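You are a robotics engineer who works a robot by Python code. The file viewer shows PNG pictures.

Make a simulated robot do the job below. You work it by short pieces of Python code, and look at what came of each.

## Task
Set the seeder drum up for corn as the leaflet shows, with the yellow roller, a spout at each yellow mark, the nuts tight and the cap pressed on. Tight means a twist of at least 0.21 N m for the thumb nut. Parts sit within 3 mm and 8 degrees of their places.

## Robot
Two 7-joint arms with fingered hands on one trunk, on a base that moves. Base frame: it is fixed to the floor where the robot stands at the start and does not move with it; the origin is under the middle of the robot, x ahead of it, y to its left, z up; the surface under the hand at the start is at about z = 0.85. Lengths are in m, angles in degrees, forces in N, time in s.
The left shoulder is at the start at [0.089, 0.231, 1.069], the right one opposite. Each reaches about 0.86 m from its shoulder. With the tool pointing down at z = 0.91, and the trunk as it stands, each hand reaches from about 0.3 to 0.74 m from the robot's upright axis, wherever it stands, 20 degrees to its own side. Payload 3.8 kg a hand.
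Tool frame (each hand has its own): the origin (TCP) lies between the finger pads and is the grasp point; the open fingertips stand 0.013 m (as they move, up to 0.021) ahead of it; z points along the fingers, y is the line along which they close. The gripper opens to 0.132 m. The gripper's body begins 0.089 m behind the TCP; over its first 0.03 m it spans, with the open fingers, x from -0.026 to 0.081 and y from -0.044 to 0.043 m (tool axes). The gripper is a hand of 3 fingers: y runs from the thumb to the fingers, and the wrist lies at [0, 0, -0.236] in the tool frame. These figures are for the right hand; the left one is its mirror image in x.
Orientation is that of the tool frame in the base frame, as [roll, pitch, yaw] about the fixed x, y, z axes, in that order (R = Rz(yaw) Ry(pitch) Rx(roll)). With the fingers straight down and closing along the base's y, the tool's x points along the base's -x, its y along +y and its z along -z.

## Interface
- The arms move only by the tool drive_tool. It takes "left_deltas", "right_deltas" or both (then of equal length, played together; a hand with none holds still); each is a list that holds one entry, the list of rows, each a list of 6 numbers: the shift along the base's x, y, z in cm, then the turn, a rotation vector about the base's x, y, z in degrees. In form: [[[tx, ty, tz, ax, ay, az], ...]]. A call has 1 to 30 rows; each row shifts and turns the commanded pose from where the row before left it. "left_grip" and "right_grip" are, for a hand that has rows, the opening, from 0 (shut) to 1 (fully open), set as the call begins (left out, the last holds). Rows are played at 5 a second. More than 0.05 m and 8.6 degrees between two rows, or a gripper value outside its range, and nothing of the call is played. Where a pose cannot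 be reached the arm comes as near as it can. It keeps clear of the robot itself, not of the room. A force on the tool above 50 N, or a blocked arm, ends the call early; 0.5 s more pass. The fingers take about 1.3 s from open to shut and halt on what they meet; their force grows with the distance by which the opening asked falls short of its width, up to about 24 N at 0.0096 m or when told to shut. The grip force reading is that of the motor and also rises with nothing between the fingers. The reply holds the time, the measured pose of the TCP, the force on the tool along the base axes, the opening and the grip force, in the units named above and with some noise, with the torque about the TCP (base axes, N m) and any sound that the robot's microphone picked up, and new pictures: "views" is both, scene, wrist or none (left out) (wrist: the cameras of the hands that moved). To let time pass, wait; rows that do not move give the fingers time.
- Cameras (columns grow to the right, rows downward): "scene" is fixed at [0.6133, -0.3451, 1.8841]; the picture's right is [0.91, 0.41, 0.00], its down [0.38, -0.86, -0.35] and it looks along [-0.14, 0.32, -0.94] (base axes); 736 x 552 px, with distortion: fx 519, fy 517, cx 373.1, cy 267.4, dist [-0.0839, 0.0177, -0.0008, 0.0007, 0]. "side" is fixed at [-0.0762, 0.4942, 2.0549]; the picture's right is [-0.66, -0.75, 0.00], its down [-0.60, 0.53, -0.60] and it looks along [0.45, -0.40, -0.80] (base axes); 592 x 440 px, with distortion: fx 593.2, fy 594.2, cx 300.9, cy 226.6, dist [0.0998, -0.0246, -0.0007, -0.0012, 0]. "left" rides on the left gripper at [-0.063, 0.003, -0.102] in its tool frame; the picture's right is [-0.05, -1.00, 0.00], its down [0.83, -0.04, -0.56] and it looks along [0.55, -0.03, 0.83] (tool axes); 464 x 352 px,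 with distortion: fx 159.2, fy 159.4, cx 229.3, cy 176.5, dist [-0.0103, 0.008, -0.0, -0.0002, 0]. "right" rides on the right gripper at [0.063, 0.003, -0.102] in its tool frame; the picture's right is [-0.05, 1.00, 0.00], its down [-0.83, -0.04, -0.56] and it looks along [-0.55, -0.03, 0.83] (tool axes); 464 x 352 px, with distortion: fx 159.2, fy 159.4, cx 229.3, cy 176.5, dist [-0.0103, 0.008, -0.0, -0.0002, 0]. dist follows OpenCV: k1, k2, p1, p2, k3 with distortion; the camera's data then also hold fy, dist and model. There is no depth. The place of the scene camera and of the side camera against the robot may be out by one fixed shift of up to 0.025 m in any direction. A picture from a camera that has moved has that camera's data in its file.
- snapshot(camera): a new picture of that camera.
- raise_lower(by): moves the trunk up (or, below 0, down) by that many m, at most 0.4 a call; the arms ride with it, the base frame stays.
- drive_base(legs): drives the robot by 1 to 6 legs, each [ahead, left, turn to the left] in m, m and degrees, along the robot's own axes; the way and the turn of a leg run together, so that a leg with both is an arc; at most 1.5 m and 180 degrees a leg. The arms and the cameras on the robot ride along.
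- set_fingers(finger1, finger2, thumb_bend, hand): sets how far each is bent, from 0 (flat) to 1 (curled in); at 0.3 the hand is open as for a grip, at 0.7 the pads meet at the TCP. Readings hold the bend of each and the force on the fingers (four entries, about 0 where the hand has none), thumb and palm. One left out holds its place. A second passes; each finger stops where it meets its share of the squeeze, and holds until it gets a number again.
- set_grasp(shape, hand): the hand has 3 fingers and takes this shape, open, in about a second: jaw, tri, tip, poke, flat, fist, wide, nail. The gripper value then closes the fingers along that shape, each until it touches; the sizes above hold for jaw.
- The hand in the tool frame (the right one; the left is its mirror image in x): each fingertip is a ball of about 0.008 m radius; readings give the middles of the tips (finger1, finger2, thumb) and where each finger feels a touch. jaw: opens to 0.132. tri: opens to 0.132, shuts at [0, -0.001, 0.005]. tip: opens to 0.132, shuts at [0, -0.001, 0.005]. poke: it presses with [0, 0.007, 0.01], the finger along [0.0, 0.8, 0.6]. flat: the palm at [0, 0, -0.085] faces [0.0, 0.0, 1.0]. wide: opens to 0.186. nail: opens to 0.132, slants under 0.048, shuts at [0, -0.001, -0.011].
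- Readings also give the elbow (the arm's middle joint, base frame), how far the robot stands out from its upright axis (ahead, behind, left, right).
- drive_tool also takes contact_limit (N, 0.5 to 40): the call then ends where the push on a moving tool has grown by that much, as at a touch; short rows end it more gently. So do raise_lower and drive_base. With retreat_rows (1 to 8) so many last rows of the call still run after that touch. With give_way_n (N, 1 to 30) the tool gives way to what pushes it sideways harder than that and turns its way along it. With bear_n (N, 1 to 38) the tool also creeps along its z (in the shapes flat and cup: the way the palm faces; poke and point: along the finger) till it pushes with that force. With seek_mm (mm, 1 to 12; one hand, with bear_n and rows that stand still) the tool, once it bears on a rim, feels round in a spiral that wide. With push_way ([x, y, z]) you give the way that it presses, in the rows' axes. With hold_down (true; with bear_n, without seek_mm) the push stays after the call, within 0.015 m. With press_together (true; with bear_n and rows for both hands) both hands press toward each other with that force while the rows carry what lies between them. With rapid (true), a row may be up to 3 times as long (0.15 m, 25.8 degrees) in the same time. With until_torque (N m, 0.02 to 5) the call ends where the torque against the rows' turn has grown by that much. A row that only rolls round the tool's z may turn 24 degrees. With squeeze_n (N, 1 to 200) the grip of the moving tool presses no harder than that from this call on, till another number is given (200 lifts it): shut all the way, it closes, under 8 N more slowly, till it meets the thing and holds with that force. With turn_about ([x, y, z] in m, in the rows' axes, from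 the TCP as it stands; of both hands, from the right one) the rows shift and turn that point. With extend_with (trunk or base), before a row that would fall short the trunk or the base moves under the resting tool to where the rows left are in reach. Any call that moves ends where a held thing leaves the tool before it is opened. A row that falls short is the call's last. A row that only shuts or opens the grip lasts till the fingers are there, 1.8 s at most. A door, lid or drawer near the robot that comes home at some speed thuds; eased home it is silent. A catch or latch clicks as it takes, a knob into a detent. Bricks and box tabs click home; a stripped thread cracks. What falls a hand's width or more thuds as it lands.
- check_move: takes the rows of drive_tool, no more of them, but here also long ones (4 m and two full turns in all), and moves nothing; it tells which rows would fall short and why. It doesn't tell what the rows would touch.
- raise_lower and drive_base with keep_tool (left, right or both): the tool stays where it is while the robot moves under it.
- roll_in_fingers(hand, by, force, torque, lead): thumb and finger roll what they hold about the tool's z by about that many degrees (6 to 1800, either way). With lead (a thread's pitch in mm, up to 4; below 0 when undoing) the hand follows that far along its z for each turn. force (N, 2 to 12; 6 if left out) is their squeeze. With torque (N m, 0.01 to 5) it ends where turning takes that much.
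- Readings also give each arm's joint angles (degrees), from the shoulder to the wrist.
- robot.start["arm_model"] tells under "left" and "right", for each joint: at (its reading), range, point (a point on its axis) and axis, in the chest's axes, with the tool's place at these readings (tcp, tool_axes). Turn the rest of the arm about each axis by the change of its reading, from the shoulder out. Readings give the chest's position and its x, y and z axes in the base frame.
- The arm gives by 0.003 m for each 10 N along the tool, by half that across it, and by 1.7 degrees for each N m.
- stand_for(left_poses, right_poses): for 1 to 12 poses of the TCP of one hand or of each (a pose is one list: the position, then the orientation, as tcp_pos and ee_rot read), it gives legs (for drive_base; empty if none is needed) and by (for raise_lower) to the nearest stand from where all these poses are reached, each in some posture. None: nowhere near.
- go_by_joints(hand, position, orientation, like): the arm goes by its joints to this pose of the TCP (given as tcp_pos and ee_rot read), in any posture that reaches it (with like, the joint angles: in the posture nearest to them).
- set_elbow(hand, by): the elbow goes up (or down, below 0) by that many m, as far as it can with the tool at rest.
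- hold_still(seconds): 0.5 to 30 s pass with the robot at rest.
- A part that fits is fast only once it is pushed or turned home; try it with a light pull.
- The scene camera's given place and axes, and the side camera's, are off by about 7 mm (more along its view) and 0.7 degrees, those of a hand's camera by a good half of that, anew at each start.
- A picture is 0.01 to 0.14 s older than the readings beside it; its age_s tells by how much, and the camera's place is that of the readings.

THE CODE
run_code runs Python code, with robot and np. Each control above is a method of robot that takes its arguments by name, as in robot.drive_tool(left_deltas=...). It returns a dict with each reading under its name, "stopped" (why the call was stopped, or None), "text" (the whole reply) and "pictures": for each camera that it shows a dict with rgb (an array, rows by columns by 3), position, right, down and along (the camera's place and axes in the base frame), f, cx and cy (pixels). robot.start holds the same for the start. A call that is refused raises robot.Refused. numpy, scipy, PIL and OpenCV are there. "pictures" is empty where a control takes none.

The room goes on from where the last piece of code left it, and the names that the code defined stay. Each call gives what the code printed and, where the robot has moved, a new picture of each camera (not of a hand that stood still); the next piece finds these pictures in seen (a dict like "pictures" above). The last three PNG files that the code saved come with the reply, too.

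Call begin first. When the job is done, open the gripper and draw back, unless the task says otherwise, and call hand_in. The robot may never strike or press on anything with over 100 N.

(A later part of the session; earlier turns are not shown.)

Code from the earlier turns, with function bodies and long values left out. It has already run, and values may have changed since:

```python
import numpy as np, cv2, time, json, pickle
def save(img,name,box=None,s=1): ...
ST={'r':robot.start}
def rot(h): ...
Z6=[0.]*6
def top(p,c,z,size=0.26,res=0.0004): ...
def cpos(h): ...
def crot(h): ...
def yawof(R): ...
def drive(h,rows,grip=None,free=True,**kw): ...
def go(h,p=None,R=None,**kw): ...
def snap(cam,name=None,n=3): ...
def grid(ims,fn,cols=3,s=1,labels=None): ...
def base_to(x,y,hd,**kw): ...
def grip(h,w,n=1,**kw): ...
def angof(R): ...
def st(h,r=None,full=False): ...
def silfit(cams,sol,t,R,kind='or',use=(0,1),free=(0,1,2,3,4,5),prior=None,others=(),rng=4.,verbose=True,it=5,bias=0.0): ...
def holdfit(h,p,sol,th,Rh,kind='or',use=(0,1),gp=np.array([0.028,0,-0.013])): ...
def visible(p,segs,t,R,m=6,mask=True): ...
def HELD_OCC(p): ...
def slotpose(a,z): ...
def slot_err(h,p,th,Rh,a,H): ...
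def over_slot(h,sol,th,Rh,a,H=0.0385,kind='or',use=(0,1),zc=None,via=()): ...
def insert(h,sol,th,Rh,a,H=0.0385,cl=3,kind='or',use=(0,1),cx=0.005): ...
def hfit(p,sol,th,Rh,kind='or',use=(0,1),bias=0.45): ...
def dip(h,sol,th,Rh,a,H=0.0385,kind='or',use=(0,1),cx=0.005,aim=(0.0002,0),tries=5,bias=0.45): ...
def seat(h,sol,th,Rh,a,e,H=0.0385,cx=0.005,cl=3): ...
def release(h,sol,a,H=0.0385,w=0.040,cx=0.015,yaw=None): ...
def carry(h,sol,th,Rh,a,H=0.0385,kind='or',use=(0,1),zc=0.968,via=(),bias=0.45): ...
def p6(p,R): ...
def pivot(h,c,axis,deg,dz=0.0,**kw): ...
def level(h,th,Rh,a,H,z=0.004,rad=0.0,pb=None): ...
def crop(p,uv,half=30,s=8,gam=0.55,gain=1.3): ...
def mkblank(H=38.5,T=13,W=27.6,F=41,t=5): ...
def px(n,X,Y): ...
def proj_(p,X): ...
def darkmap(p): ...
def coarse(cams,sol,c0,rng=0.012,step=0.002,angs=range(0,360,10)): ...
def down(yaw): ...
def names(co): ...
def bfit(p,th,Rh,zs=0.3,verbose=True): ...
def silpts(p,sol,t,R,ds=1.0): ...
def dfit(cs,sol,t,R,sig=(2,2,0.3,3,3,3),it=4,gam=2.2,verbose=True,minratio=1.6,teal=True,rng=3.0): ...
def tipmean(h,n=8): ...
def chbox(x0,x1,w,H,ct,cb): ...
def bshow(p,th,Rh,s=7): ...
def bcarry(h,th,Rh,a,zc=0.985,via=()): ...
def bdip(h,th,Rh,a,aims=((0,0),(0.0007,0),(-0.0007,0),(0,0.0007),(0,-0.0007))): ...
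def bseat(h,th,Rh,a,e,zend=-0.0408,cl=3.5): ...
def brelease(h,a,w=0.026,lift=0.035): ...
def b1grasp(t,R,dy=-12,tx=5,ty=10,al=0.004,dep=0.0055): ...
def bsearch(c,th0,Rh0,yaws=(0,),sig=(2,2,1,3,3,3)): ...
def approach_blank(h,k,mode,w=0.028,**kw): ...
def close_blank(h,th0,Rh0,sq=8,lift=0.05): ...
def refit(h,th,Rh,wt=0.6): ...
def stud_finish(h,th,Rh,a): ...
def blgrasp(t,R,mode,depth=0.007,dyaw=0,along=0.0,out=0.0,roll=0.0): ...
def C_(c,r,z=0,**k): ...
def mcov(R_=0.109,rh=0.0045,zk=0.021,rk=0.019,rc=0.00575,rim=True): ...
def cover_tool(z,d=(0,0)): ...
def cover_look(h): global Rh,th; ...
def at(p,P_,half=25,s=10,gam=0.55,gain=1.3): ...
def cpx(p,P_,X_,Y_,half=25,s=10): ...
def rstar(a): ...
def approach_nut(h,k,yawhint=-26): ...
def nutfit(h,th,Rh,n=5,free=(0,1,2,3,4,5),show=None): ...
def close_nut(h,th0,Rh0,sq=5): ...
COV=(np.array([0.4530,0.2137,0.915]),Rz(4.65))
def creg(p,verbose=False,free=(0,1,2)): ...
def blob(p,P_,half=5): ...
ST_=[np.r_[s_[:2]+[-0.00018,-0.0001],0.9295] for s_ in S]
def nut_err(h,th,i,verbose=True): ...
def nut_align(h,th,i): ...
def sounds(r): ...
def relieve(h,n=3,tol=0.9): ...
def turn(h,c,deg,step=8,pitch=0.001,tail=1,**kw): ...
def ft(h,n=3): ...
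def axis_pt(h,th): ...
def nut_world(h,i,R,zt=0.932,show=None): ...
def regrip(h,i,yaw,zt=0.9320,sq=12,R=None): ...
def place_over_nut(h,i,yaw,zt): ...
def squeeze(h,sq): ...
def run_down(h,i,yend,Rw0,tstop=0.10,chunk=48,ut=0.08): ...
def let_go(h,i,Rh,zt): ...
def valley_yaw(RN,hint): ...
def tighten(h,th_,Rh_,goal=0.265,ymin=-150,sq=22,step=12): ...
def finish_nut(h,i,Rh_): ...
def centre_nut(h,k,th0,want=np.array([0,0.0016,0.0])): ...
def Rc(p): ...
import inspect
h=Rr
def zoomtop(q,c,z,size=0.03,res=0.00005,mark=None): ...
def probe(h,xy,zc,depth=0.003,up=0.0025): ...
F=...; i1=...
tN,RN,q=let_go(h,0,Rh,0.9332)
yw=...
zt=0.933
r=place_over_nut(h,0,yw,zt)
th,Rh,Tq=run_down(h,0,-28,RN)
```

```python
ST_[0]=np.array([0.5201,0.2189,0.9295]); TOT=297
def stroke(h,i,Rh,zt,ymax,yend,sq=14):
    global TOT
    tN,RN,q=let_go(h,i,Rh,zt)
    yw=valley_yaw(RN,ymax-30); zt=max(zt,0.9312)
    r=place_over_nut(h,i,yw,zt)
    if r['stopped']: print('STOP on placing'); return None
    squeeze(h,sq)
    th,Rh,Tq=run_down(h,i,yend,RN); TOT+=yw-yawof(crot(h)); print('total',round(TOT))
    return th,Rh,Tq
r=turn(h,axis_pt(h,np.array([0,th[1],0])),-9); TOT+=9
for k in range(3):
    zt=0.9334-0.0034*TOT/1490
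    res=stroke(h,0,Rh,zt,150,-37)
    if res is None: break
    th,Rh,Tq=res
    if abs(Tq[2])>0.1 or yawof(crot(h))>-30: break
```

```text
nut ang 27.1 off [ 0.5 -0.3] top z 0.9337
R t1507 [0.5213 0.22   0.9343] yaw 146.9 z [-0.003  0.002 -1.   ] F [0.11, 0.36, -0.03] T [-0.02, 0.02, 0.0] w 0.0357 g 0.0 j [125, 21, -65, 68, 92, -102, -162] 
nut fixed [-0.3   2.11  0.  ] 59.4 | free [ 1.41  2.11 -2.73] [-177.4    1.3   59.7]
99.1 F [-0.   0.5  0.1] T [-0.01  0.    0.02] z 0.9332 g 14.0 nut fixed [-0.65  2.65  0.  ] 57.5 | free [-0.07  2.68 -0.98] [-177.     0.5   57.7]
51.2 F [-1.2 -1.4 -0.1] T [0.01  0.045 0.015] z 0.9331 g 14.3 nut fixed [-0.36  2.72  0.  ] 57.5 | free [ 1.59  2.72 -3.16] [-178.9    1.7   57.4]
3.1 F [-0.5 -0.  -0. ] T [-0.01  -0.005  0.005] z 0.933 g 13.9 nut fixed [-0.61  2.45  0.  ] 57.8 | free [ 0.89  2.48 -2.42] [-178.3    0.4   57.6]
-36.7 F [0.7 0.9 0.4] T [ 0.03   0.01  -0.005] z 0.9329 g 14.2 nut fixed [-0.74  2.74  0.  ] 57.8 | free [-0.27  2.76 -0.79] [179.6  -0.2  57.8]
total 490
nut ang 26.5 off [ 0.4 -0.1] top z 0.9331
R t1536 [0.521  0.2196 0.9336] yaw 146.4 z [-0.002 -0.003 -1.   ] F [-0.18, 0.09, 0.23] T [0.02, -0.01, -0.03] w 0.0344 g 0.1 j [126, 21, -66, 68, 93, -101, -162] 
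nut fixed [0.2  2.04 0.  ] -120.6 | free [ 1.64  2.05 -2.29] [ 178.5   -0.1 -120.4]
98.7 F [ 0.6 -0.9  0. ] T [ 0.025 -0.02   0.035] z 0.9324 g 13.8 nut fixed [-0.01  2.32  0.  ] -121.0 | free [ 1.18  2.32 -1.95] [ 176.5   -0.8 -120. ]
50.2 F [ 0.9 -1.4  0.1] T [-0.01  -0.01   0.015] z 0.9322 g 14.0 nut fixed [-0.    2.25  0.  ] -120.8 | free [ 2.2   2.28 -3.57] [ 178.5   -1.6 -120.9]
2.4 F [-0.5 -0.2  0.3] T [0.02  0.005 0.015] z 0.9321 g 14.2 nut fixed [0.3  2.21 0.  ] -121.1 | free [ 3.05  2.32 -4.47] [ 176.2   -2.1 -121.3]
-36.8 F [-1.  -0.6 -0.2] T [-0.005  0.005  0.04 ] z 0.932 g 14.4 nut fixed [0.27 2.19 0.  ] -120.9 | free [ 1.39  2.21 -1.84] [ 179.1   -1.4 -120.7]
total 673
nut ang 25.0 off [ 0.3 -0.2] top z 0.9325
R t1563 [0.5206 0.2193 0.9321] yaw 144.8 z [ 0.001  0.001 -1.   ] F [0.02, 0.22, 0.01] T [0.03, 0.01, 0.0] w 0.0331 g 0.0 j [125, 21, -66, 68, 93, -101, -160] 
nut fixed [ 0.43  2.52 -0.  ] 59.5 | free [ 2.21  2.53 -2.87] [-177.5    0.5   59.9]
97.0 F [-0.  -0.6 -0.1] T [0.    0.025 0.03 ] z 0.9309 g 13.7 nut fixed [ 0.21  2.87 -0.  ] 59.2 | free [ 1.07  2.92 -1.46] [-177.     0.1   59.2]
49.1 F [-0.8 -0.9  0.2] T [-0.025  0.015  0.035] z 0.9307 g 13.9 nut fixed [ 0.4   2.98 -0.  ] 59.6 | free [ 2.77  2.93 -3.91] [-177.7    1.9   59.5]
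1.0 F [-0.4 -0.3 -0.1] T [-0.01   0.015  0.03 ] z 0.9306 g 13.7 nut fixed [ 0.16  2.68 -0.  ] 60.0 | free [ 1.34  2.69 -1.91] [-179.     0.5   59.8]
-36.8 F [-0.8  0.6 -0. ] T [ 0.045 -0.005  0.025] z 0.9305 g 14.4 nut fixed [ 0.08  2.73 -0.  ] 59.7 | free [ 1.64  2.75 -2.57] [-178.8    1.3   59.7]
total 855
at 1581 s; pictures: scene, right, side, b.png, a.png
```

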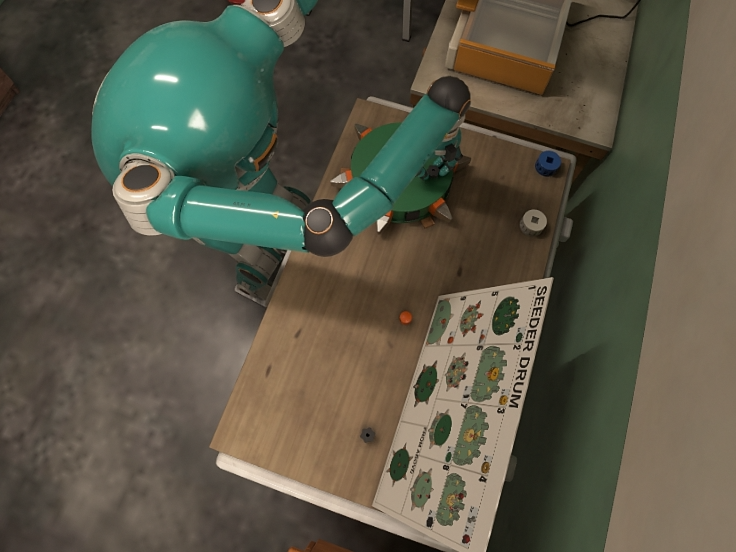

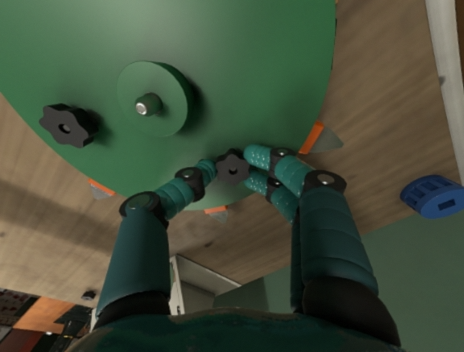

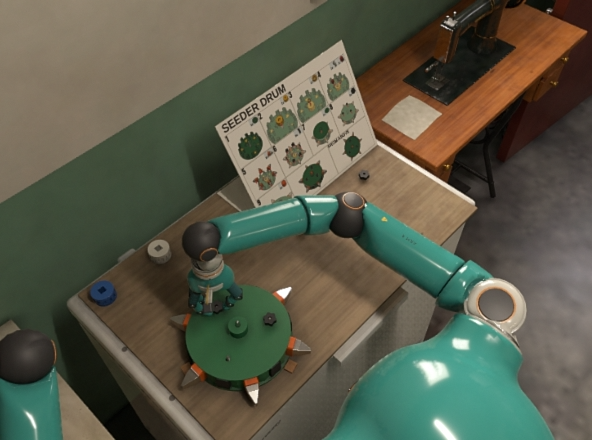

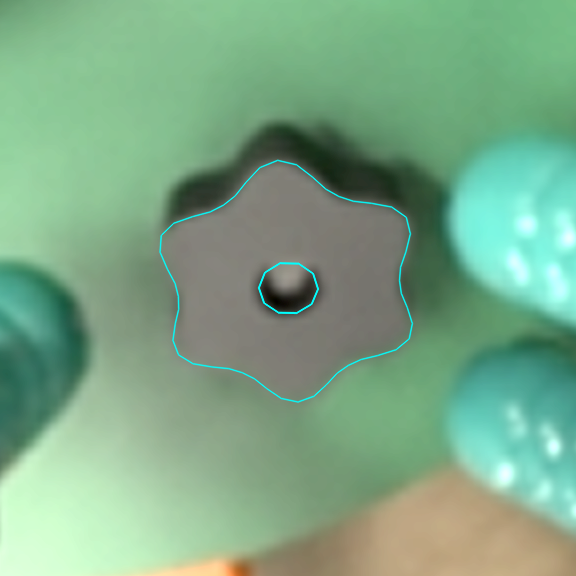

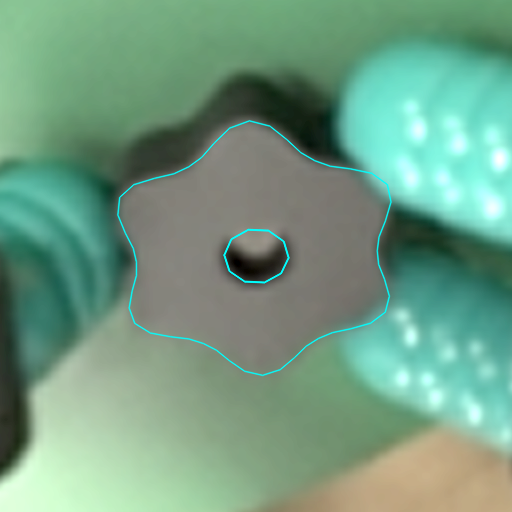

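```python
for k in range(4):
    zt=0.9336-0.0034*TOT/1490
    res=stroke(h,0,Rh,zt,150,-37)
    if res is None: break
    th,Rh,Tq=res
    if abs(Tq[2])>0.085 or yawof(crot(h))>-30: break
```

```text
nut ang 24.4 off [ 0.3 -0.1] top z 0.9322
R t1588 [0.5207 0.2193 0.9324] yaw 144.0 z [-0.001 -0.001 -1.   ] F [-0.08, -0.01, -0.31] T [0.02, -0.03, 0.02] w 0.0351 g 0.0 j [123, 20, -63, 68, 90, -103, -159] 
nut fixed [0.06 1.82 0.  ] -121.4 | free [ 2.51  1.86 -3.91] [ 177.5   -0.1 -120.4]
96.1 F [-0.2  0.3 -3. ] T [ 0.    -0.02   0.015] z 0.9314 g 14.1 nut fixed [0.05 2.06 0.  ] -122.8 | free [ 1.77  2.17 -2.75] [ 175.6    0.9 -122.6]
48.1 F [0.6 0.2 0.2] T [ 0.02 -0.01  0.03] z 0.9306 g 14.6 nut fixed [-0.08  1.87  0.  ] -122.7 | free [ 2.05  1.92 -3.43] [ 178.    -1.2 -122.3]
-0.0 F [-1.6 -0.1 -0.2] T [0.03  0.005 0.03 ] z 0.9305 g 13.7 nut fixed [0.14 1.76 0.  ] -123.0 | free [ 0.75  1.78 -0.99] [-179.9    0.1 -123.1]
-36.9 F [-1.1  0.2 -0.1] T [0.025 0.005 0.01 ] z 0.9304 g 14.1 nut fixed [0.04 1.93 0.  ] -123.4 | free [ 0.36  1.94 -0.56] [-178.9    0.1 -123.6]
total 1036
nut ang 27.2 off [ 0.2 -0.1] top z 0.9317
R t1617 [0.5209 0.2197 0.932 ] yaw 146.6 z [-0.003  0.004 -1.   ] F [0.0, -0.2, -0.01] T [-0.01, 0.01, 0.0] w 0.0347 g 0.0 j [123, 20, -62, 68, 89, -103, -162] 
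nut fixed [ 0.4  2.1 -0. ] 59.1 | free [ 1.58  2.12 -1.89] [-178.4   -0.6   59.6]
98.8 F [ 0.1 -0.5 -0.1] T [-0.045  0.035  0.045] z 0.9309 g 14.2 nut fixed [ 0.06  1.88 -0.  ] 55.9 | free [ 1.37  1.93 -2.17] [-176.6    1.5   56.3]
50.9 F [-0.7  0.7 -0. ] T [0.03  0.015 0.025] z 0.9307 g 13.9 nut fixed [ 0.14  1.91 -0.  ] 57.7 | free [ 2.03  1.94 -3.06] [-179.3    1.6   57.7]
2.9 F [ 0.1  0.1 -0.2] T [0.035 0.015 0.025] z 0.9306 g 10.2 nut fixed [ 0.12  1.78 -0.  ] 56.9 | free [ 1.24  1.81 -1.79] [-178.9    0.4   56.9]
-37.0 F [-0.6  0.2 -2.9] T [-0.01  -0.02   0.045] z 0.9305 g 13.6 nut fixed [ 0.44  1.87 -0.  ] 56.3 | free [ 0.7   1.88 -0.46] [179.6   0.3  56.2]
total 1221
nut ang 27.3 off [ 0.1 -0.3] top z 0.9315
R t1644 [0.5214 0.219  0.9313] yaw 147.1 z [-0. -0. -1.] F [-0.22, 0.6, -0.54] T [0.0, 0.01, 0.01] w 0.0357 g 0.1 j [124, 21, -65, 69, 91, -102, -162] 
nut fixed [-0.7   1.73  0.  ] -119.8 | free [ 0.09  1.76 -1.23] [ 178.     1.6 -119.2]
99.3 F [-0.2 -1.   0. ] T [-0.02  0.01  0.  ] z 0.931 g 14.1 nut fixed [-0.6   1.95  0.  ] -122.5 | free [-1.4   1.93  1.17] [ 178.2    0.8 -121.9]
51.3 F [-1.8 -0.5 -0.2] T [0.015 0.03  0.025] z 0.9309 g 13.9 nut fixed [-0.62  1.83  0.  ] -120.9 | free [ 0.64  1.83 -2.  ] [ 179.8   -2.  -121.2]
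3.2 F [-1.3  0.4 -0. ] T [-0.015  0.     0.01 ] z 0.9308 g 14.0 nut fixed [-0.87  1.74  0.  ] -122.0 | free [-0.83  1.73 -0.07] [-179.5   -0.7 -122.3]
-37.1 F [-0.4  1.  -0.2] T [-0.005 -0.005  0.005] z 0.9306 g 14.1 nut fixed [-0.58  1.37  0.  ] -119.6 | free [-2.38  1.37  2.81] [-175.     0.9 -122.2]
total 1405
nut ang 26.1 off [ 0.4 -0.2] top z 0.9312
R t1672 [0.5203 0.2185 0.9319] yaw 145.5 z [ 0.  0. -1.] F [0.06, -0.06, -0.34] T [0.02, -0.02, 0.01] w 0.0343 g 0.0 j [124, 20, -64, 68, 91, -102, -161] 
nut fixed [-0.21  2.41 -0.  ] 58.9 | free [ 1.48  2.42 -2.67] [-177.    -0.3   59.9]
97.6 F [-0.4 -1.3 -2.7] T [-0.015 -0.02   0.01 ] z 0.9307 g 14.5 nut fixed [ 0.26  3.02 -0.  ] 57.5 | free [ 0.84  3.06 -0.96] [-176.5   -0.8   57.8]
49.7 F [-0.6  0.7 -0.3] T [-0.005  0.01   0.065] z 0.93 g 14.2 nut fixed [-0.13  2.7  -0.  ] 56.7 | free [ 0.78  2.7  -1.46] [-179.3    1.1   56.8]
  >> stopped in row 5 (right hand): the torque grew by the amount asked; the commanded pose is now the measured one []
15.7 F [-0.   0.1  0. ] T [0.005 0.    0.12 ] z 0.9323 g 14.2 nut fixed [-0.49  2.27 -0.  ] 53.6 | free [-1.78  2.22  2.02] [177.3  -0.1  53.6]
total 1535
at 1690 s; pictures: scene, right, side, b.png, a.png
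```

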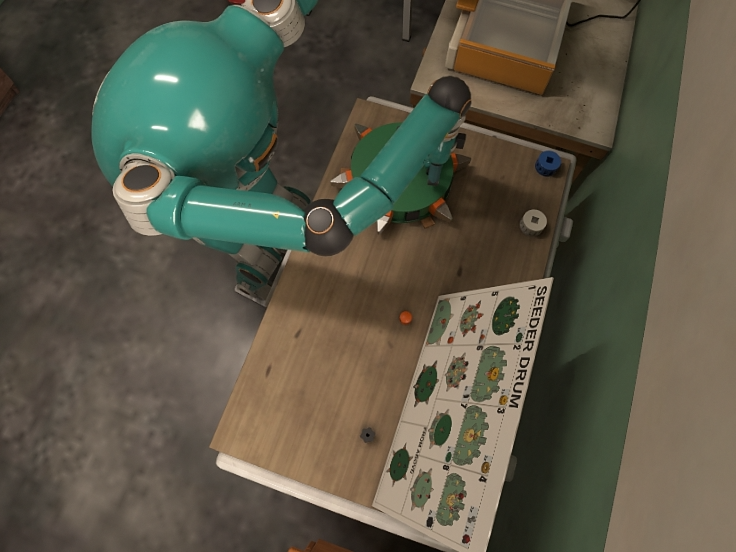

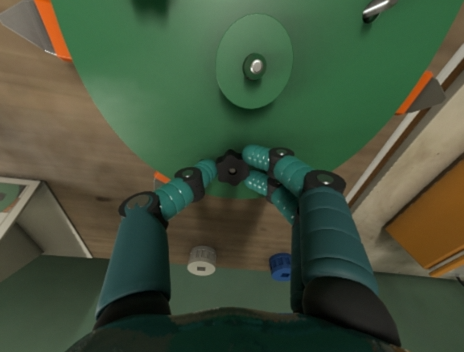

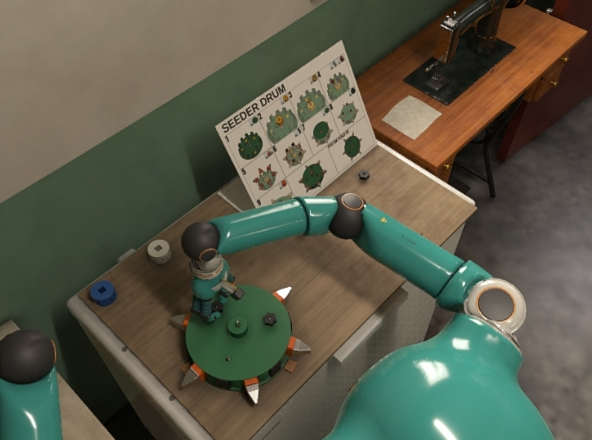

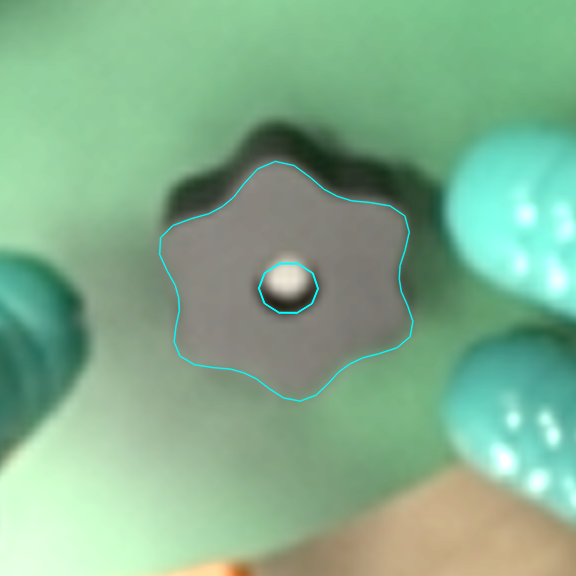

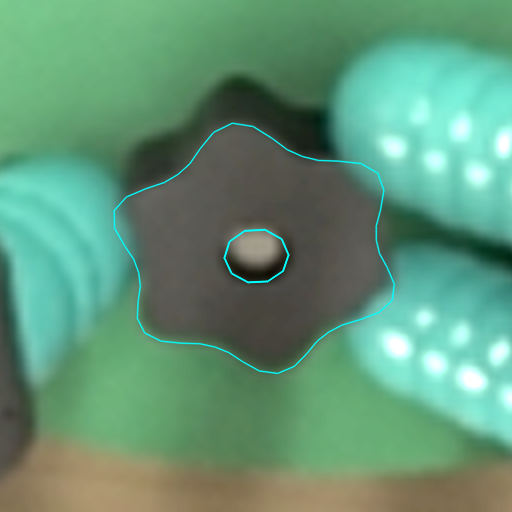

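```python
grip(h,0,squeeze_n=6); drive(h,[Z6])
tN,RN,q=let_go(h,0,Rh,0.9305)
yw=valley_yaw(RN,45); print(yw)
r=place_over_nut(h,0,yw,0.9312); squeeze(h,14)
th,Rh,_=nutfit(h,np.array([0,0.0015,0.0]),crot(h).T@RN,n=3); relieve(h,2,1.5)
th,Rh,log=tighten(h,th,Rh,goal=0.265,ymin=-42)
F,Tq=ft(h,10); print(F.round(2),Tq.round(3))
```

```text
nut ang 23.7 off [ 0.3 -0.4] top z 0.9305
23.603990962438786
R t1697 [0.521  0.2177 0.9321] yaw 23.6 z [-0.001  0.003 -1.   ] F [-0.05, -0.1, -0.31] T [0.01, 0.02, -0.08] w 0.0337 g 0.0 j [123, 21, -64, 69, 90, -102, -38] 
nut fixed [-0.08  2.13  0.  ] 61.0 | free [ 1.51  2.17 -2.55] [-178.2    1.2   61.5]
yaw 12.0 nut 135.6  Tz 0.181 F [-0.7 -0.4  0. ] g 22.1 th [-0.7  2.7  0. ]
yaw -0.1 nut 124.9  Tz 0.224 F [-0.4 -0.1  0.2] g 22.6 th [-0.7  2.6  0. ]
yaw -6.0 nut 120.7  Tz 0.229 F [-0.3 -0.1  0. ] g 22.3 th [-0.8  2.2  0. ]
yaw -11.9 nut 115.9  Tz 0.257 F [0.3 0.6 0.1] g 22.4 th [-1.   2.1  0. ]
yaw -18.0 nut 110.7  Tz 0.240 F [-0.9  0.3  0. ] g 22.2 th [-0.9  2.1  0. ]
yaw -23.8 nut 107.7  Tz 0.271 F [-1.   2.6 -0.1] g 21.6 th [-1.   2.2  0. ]
[-1.01  2.26  0.12] [0.005 0.005 0.274]
at 1732 s; pictures: scene, right, side, b.png, a.png
```

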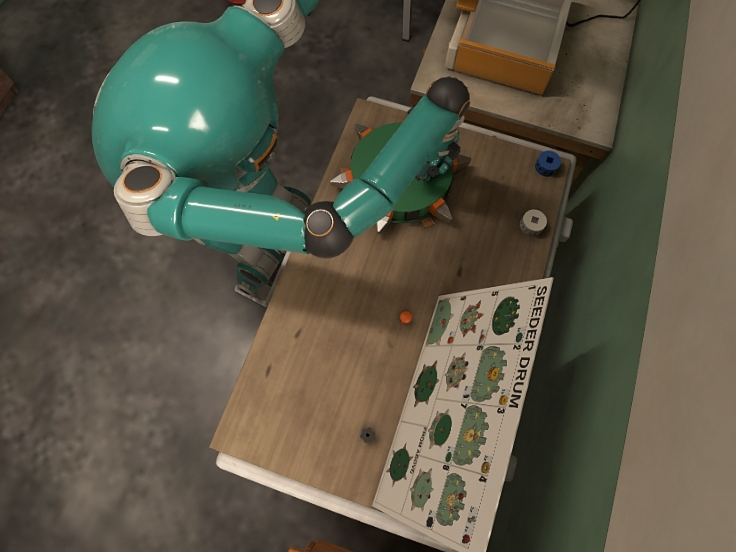

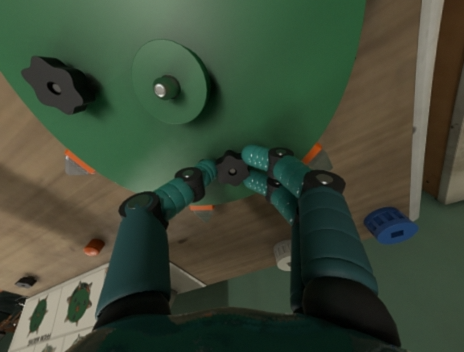

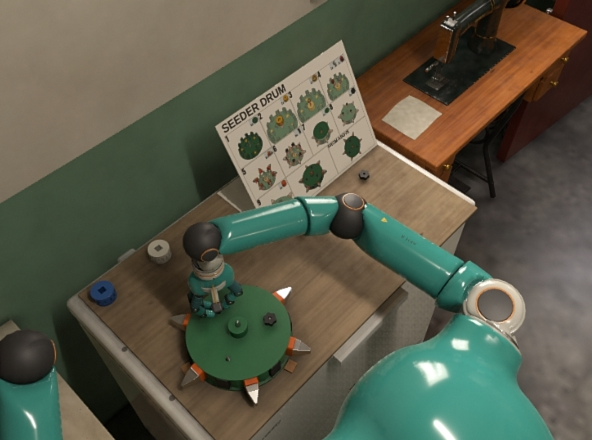

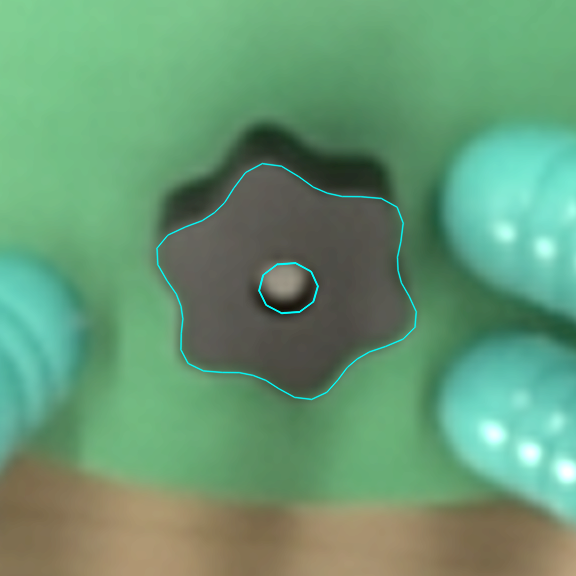

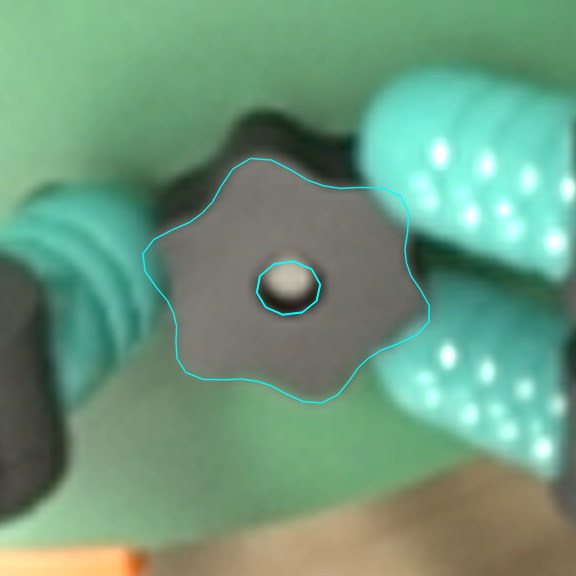

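```python
tN,RN,q=finish_nut(h,0,Rh); NUT_ANG={0:angof(RN)}
go(h,np.r_[cpos(h)[:2],0.99],step=0.015,quiet=True)
# camera over stud 1 at yaw -26
Rt=down(-26); tgt=ST_[1]-Rt[:,0]*0.063; tgt[2]=0.985
go(h,tgt,Rt,step=0.02,tail=3,quiet=True); st(h)
q=creg(snap(h,n=5),verbose=True)
grid([zoomtop(q,ST_[1],0.9295),zoomtop(q,ST_[1],0.915),top(q,COV[0],0.9295,size=0.24,res=0.0004)],'a.png',3)
```

```text
R t1735 [0.5191 0.2169 0.9307] yaw -24.3 z [ 0.001  0.003 -1.   ] F [-0.45, 1.05, 0.14] T [0.0, -0.01, 0.0] w 0.0308 g 0.0 j [123, 21, -64, 70, 91, -102, 10] 
   el [0.4215, -0.0587, 1.1005] tips [[0.0123, 0.0233, 0.0055], [-0.0116, 0.0246, 0.0058], [0.0005, -0.0254, 0.0042]] ff [0.0, 0.1, 0.1, 0.0, 0.1, 0.0] bend [0.61, 0.61, 0.61]
None
zero [ 0.02 -0.04  0.01] [ 0.003 -0.014  0.004]
nut ang 47.3 off [ 0.  -0.5] top z 0.9309
R t1742 [0.4712 0.242  0.9844] yaw -25.9 z [-0.002  0.001 -1.   ] F [0.03, 0.12, 0.2] T [0.0, 0.02, 0.0] w 0.0309 g 0.1 j [134, 21, -66, 72, 101, -103, 19] 
fit d [-0.28  0.6   0.75  0.    0.    0.  ] score 0.77 t [0.4527 0.2143 0.9158] ang 4.7
at 1743 s; pictures: scene, right, side, b.png, a.png
```

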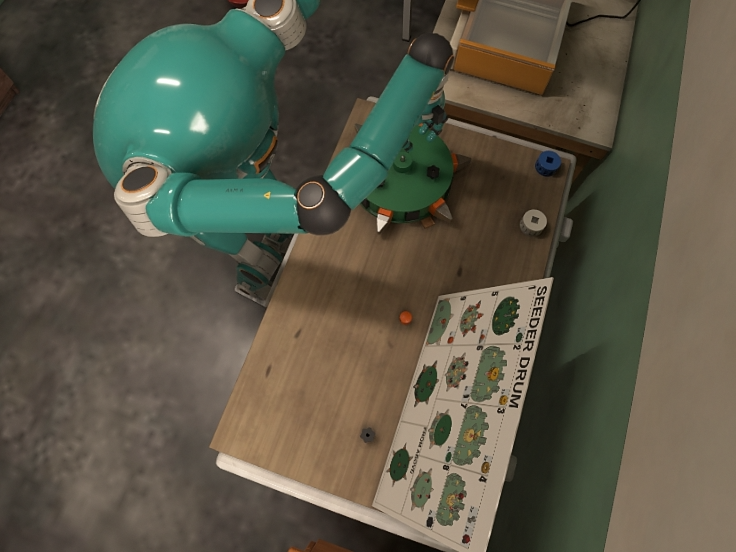

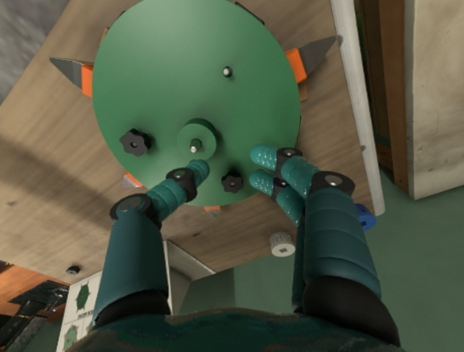

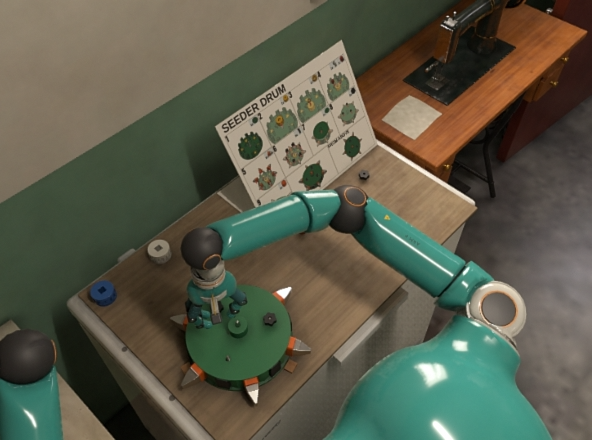

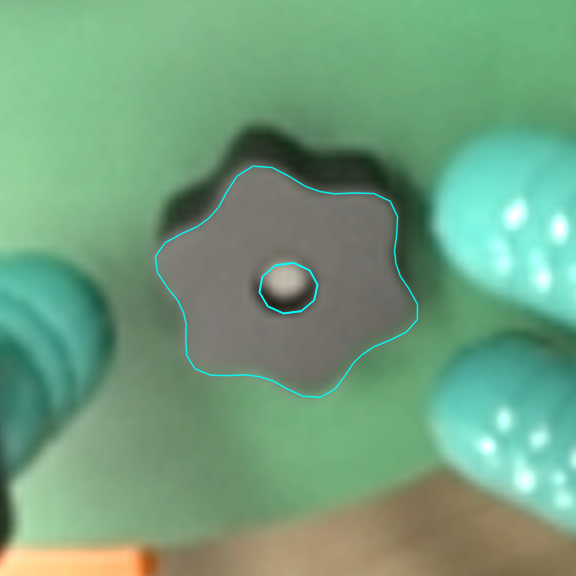

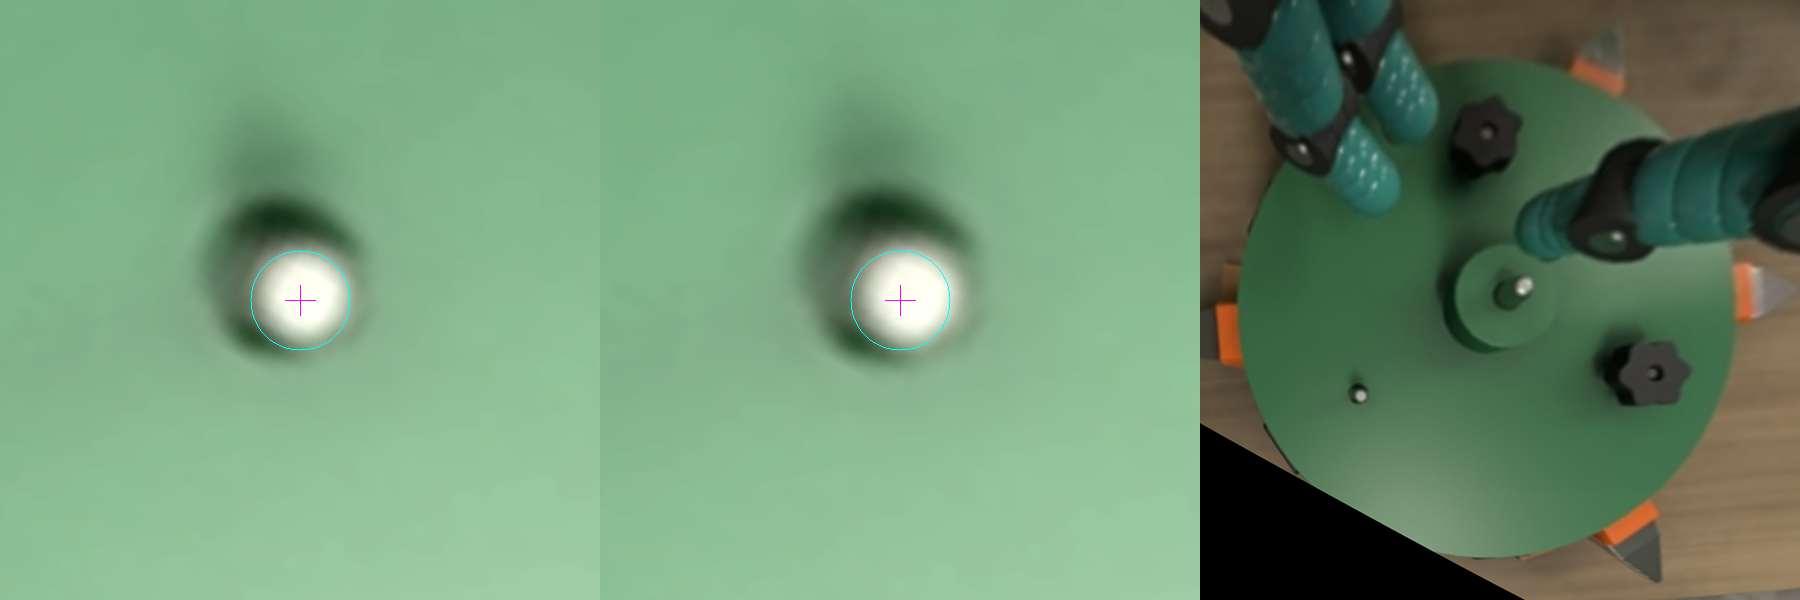

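```python
ST_[1]=np.array([0.4147,0.2696,0.9295])
go(h,np.array([0.48,0.05,1.0]),down(-26),step=0.03,quiet=True)
grip(h,0.040)
go(h,np.array([0.575,-0.32,0.97]),down(-26),step=0.03,quiet=True); st(h)
th0,Rh0,r=approach_nut(h,'n3'); print(r['stopped'])
th0=centre_nut(h,'n3',th0); st(h,full=True)
```

```text
R t1748 [ 0.5767 -0.3212  0.9702] yaw -25.9 z [-0.002  0.003 -1.   ] F [-0.4, -0.5, 0.6] T [-0.02, -0.01, 0.01] w 0.0405 g 0.1 j [115, 85, -68, 72, 98, -104, -48] 
fit d [ 0.39 -0.87  0.    0.    0.   -0.65] score 1.37 t [ 0.6067 -0.3198  0.8785] ang 34.8
R t1752 [ 0.6051 -0.3206  0.8795] yaw -25.0 z [-0.005 -0.002 -1.   ] F [-0.4, 0.81, 0.43] T [0.01, 0.01, 0.03] w 0.0405 g 0.0 j [108, 80, -72, 69, 97, -93, -51] 
fit d [ 0.49 -0.21  0.    0.    0.   -0.97] score 1.41 t [ 0.6073 -0.3197  0.8785] ang 33.9
before [-1.4  1.3  0.9] 1.1750285951216313
None
before [ 0.3  0.6 -0.1]
before [0.  1.4 0.2]
R t1754 [ 0.6061 -0.322   0.8779] yaw -25.0 z [-0.005 -0.002 -1.   ] F [-0.26, 0.25, 0.03] T [0.03, -0.01, 0.01] w 0.0405 g 0.1 j [108, 80, -72, 68, 97, -93, -51] 
   el [0.3118, -0.364, 1.0924] tips [[0.0116, 0.0273, 0.005], [-0.0122, 0.0282, 0.0051], [-0.0005, -0.0298, 0.0038]] ff [0.0, 0.0, 0.0, 0.0, 0.1, 0.1] bend [0.58, 0.58, 0.58]
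at 1754 s; pictures: scene, right, side, a.png
```

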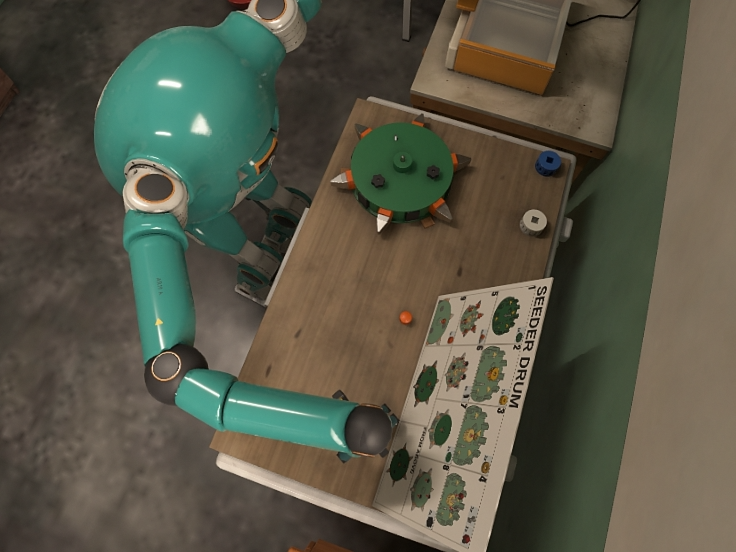

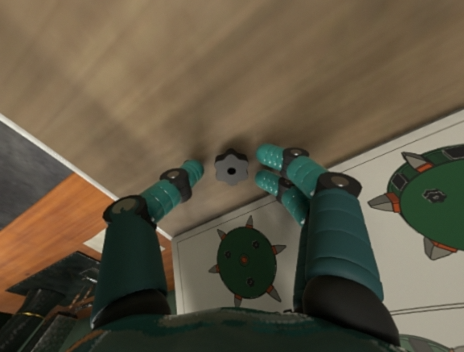

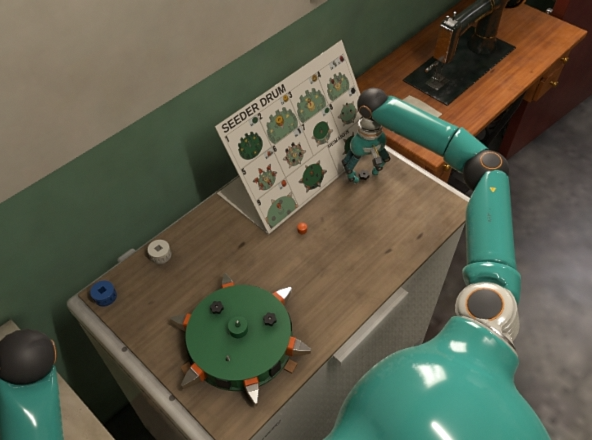

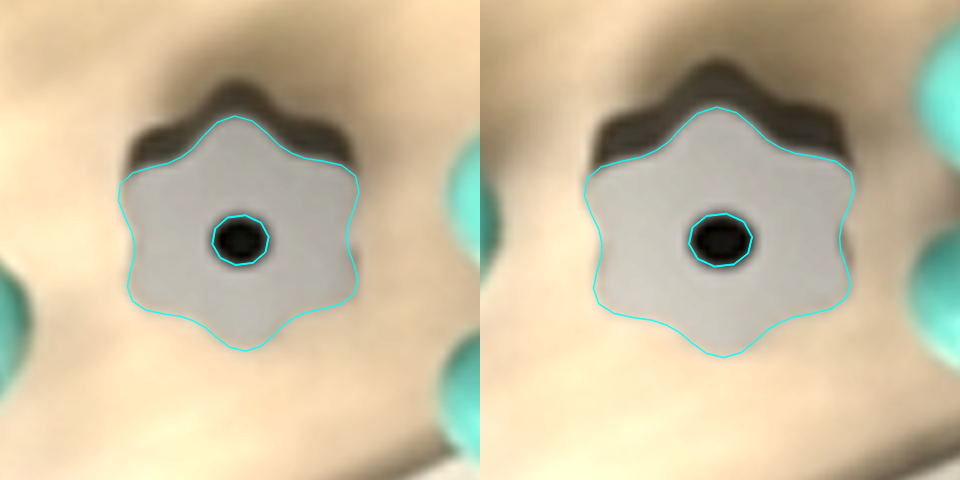

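```python
th,Rh=close_nut(h,th0,Rh0)
```

```text
R t1758 [ 0.6061 -0.3219  0.878 ] yaw -25.0 z [-0.005 -0.002 -1.   ] F [-0.16, -0.1, 0.21] T [0.0, -0.01, 0.01] w 0.0221 g 5.1 j [108, 80, -72, 68, 97, -93, -51] 
   el [0.3118, -0.364, 1.0924] tips [[0.0118, 0.0186, 0.0053], [-0.0116, 0.0182, 0.0051], [0.0004, -0.0207, 0.0041]] ff [2.3, 1.5, 0.0, 0.0, 4.0, 0.0] bend [0.64, 0.63, 0.63]
   >> right_touch: [[0.0067, 0.0135, 0.0053], [-0.0075, 0.0139, 0.0052], [0.0004, -0.013, 0.0035]]
nut fixed [-0.07  1.8   0.18] 120.5 | free [ 0.03  1.8  -0.03] [178.4   0.5 120.7]
R t1760 [ 0.5961 -0.3216  0.8987] yaw -25.0 z [-0.005 -0.002 -1.   ] F [0.14, 0.15, -0.15] T [0.0, 0.0, -0.01] w 0.0231 g 4.7 j [109, 82, -70, 71, 97, -96, -50] 
   el [0.3037, -0.3671, 1.1021] tips [[0.0118, 0.0186, 0.0053], [-0.0116, 0.0182, 0.0051], [0.0004, -0.0207, 0.0041]] ff [2.5, 1.7, 0.0, 0.0, 4.3, 0.0] bend [0.63, 0.63, 0.63]
   >> right_touch: [[0.0076, 0.0144, 0.0049], [-0.0072, 0.0134, 0.0055], [-0.0006, -0.0128, 0.0045]]
nut fixed [-0.13  2.08  0.17] 120.2 | free [ 0.52  2.09 -0.91] [179.   -0.8 120.8]
R t1762 [ 0.5962 -0.3216  0.8986] yaw -25.0 z [-0.005 -0.002 -1.   ] F [-0.01, 0.12, 0.01] T [-0.01, -0.02, 0.0] w 0.023 g 4.9 j [109, 82, -70, 71, 97, -96, -50] 
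   el [0.3023, -0.3662, 1.1015] tips [[0.0112, 0.0181, 0.004], [-0.0116, 0.0182, 0.0051], [0.0004, -0.0207, 0.0041]] ff [2.6, 1.4, 0.0, 0.0, 4.1, 0.0] bend [0.64, 0.63, 0.63]
   >> right_touch: [[0.0073, 0.0137, 0.0052], [-0.007, 0.0133, 0.005], [0.0, -0.0127, 0.0035]]
nut fixed [-0.18  1.63  0.18] 120.6 | free [ 0.42  1.66 -0.83] [179.7  -0.4 120.9]
at 1762 s; pictures: scene, right, side, a.png
```

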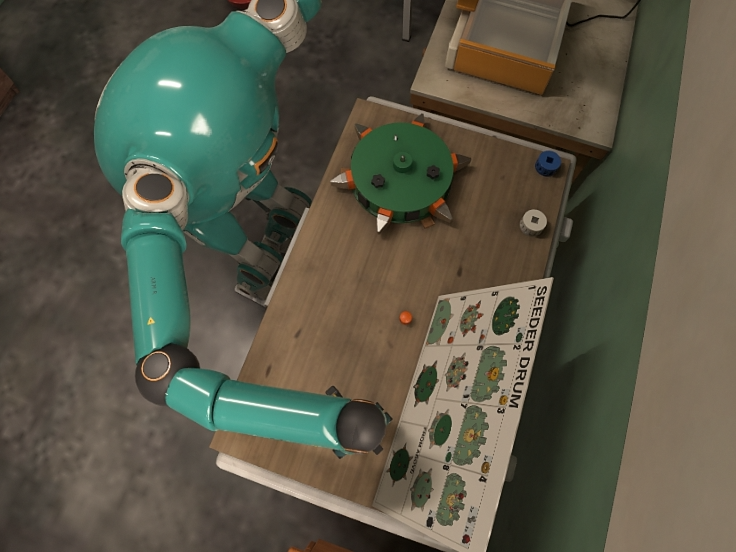

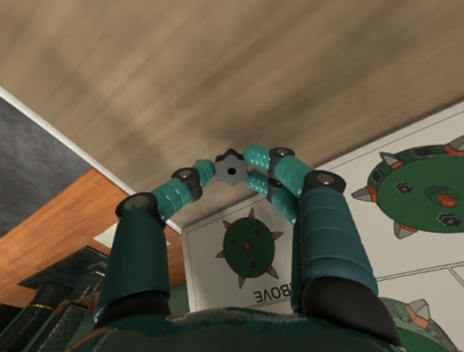

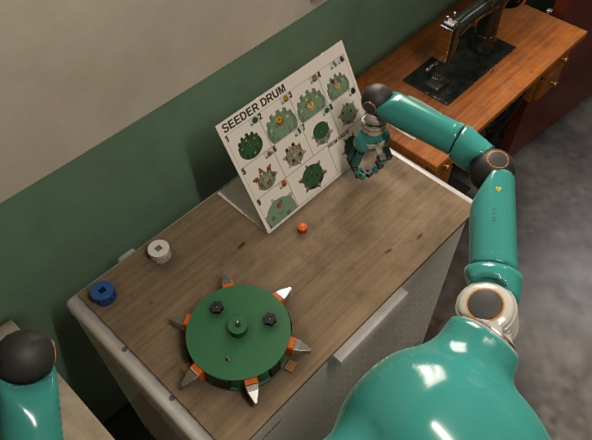

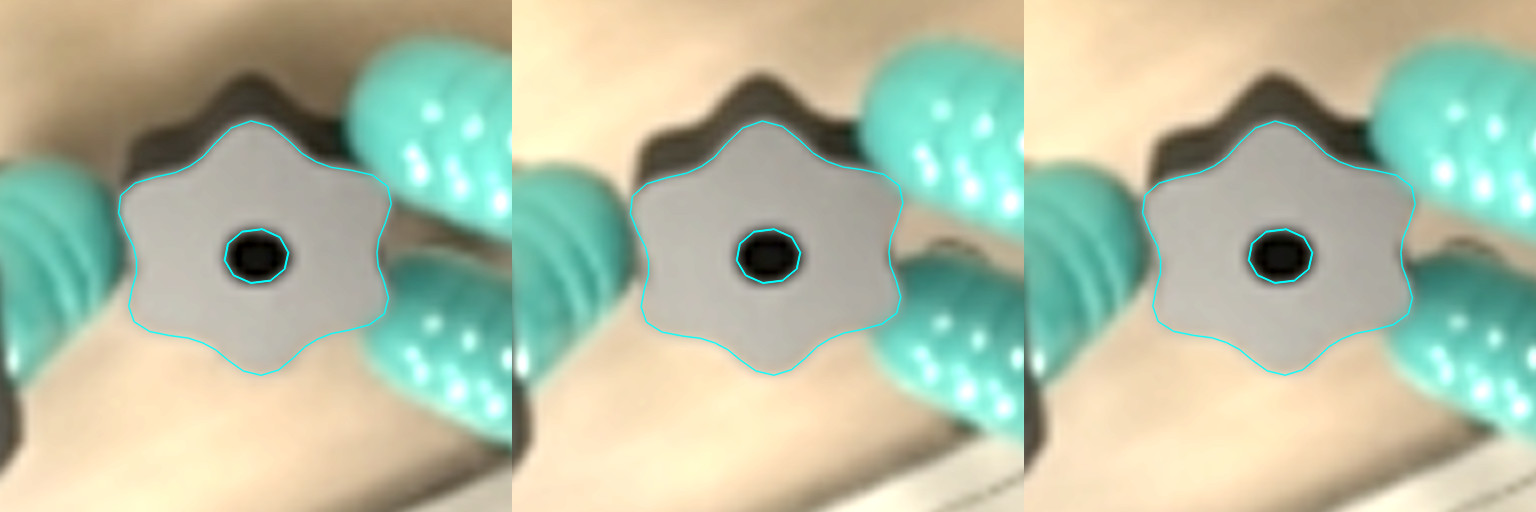

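```python
go(h,np.array([0.56,-0.30,0.96]),step=0.015,quiet=True)
go(h,np.array([0.48,0.0,0.995]),step=0.025,quiet=True)
go(h,np.array([0.43,0.25,0.99]),step=0.025,tail=2,quiet=True); st(h)
print(ST['r']["right joints allow a turn about the tool's z of"])
am=robot.start['arm_model']['right']; print([j['range'] for j in (am['joints'] if isinstance(am,dict) and 'joints' in am else am) if isinstance(j,dict)] if not isinstance(am,dict) or 'joints' in am else am)
th,Rh,i1=nutfit(h,th,Rh)
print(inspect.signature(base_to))
r=robot.check_move(right_deltas=[[[-1.5,2.0,-5.7,0,0,0]]+[[0,0,0,0,0,-10]]*20]); print(r['text'][:1500])
```

```text
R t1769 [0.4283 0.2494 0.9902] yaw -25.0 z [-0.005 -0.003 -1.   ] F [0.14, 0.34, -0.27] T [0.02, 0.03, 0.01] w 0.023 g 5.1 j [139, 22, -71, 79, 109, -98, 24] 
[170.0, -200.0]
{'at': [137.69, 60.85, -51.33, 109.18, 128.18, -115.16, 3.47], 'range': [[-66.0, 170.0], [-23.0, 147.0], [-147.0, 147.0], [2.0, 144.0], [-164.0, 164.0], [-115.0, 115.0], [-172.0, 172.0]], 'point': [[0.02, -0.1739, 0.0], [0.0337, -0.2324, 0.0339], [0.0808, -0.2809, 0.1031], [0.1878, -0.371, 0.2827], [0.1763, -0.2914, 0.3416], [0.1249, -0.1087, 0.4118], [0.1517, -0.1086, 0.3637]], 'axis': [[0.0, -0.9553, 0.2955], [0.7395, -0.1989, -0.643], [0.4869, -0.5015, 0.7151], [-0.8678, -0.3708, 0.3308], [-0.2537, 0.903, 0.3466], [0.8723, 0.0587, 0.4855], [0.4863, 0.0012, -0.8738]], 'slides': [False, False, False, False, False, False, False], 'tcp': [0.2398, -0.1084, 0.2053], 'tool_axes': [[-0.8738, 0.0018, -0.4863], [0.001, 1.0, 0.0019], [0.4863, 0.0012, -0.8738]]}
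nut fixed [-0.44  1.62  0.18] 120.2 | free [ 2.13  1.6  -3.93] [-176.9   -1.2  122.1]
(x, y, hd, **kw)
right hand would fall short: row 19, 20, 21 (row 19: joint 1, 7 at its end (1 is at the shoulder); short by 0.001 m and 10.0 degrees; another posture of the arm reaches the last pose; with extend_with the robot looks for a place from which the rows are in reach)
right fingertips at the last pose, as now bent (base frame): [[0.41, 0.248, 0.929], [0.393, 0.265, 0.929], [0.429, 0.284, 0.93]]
at 1769 s; pictures: scene, right, side
```

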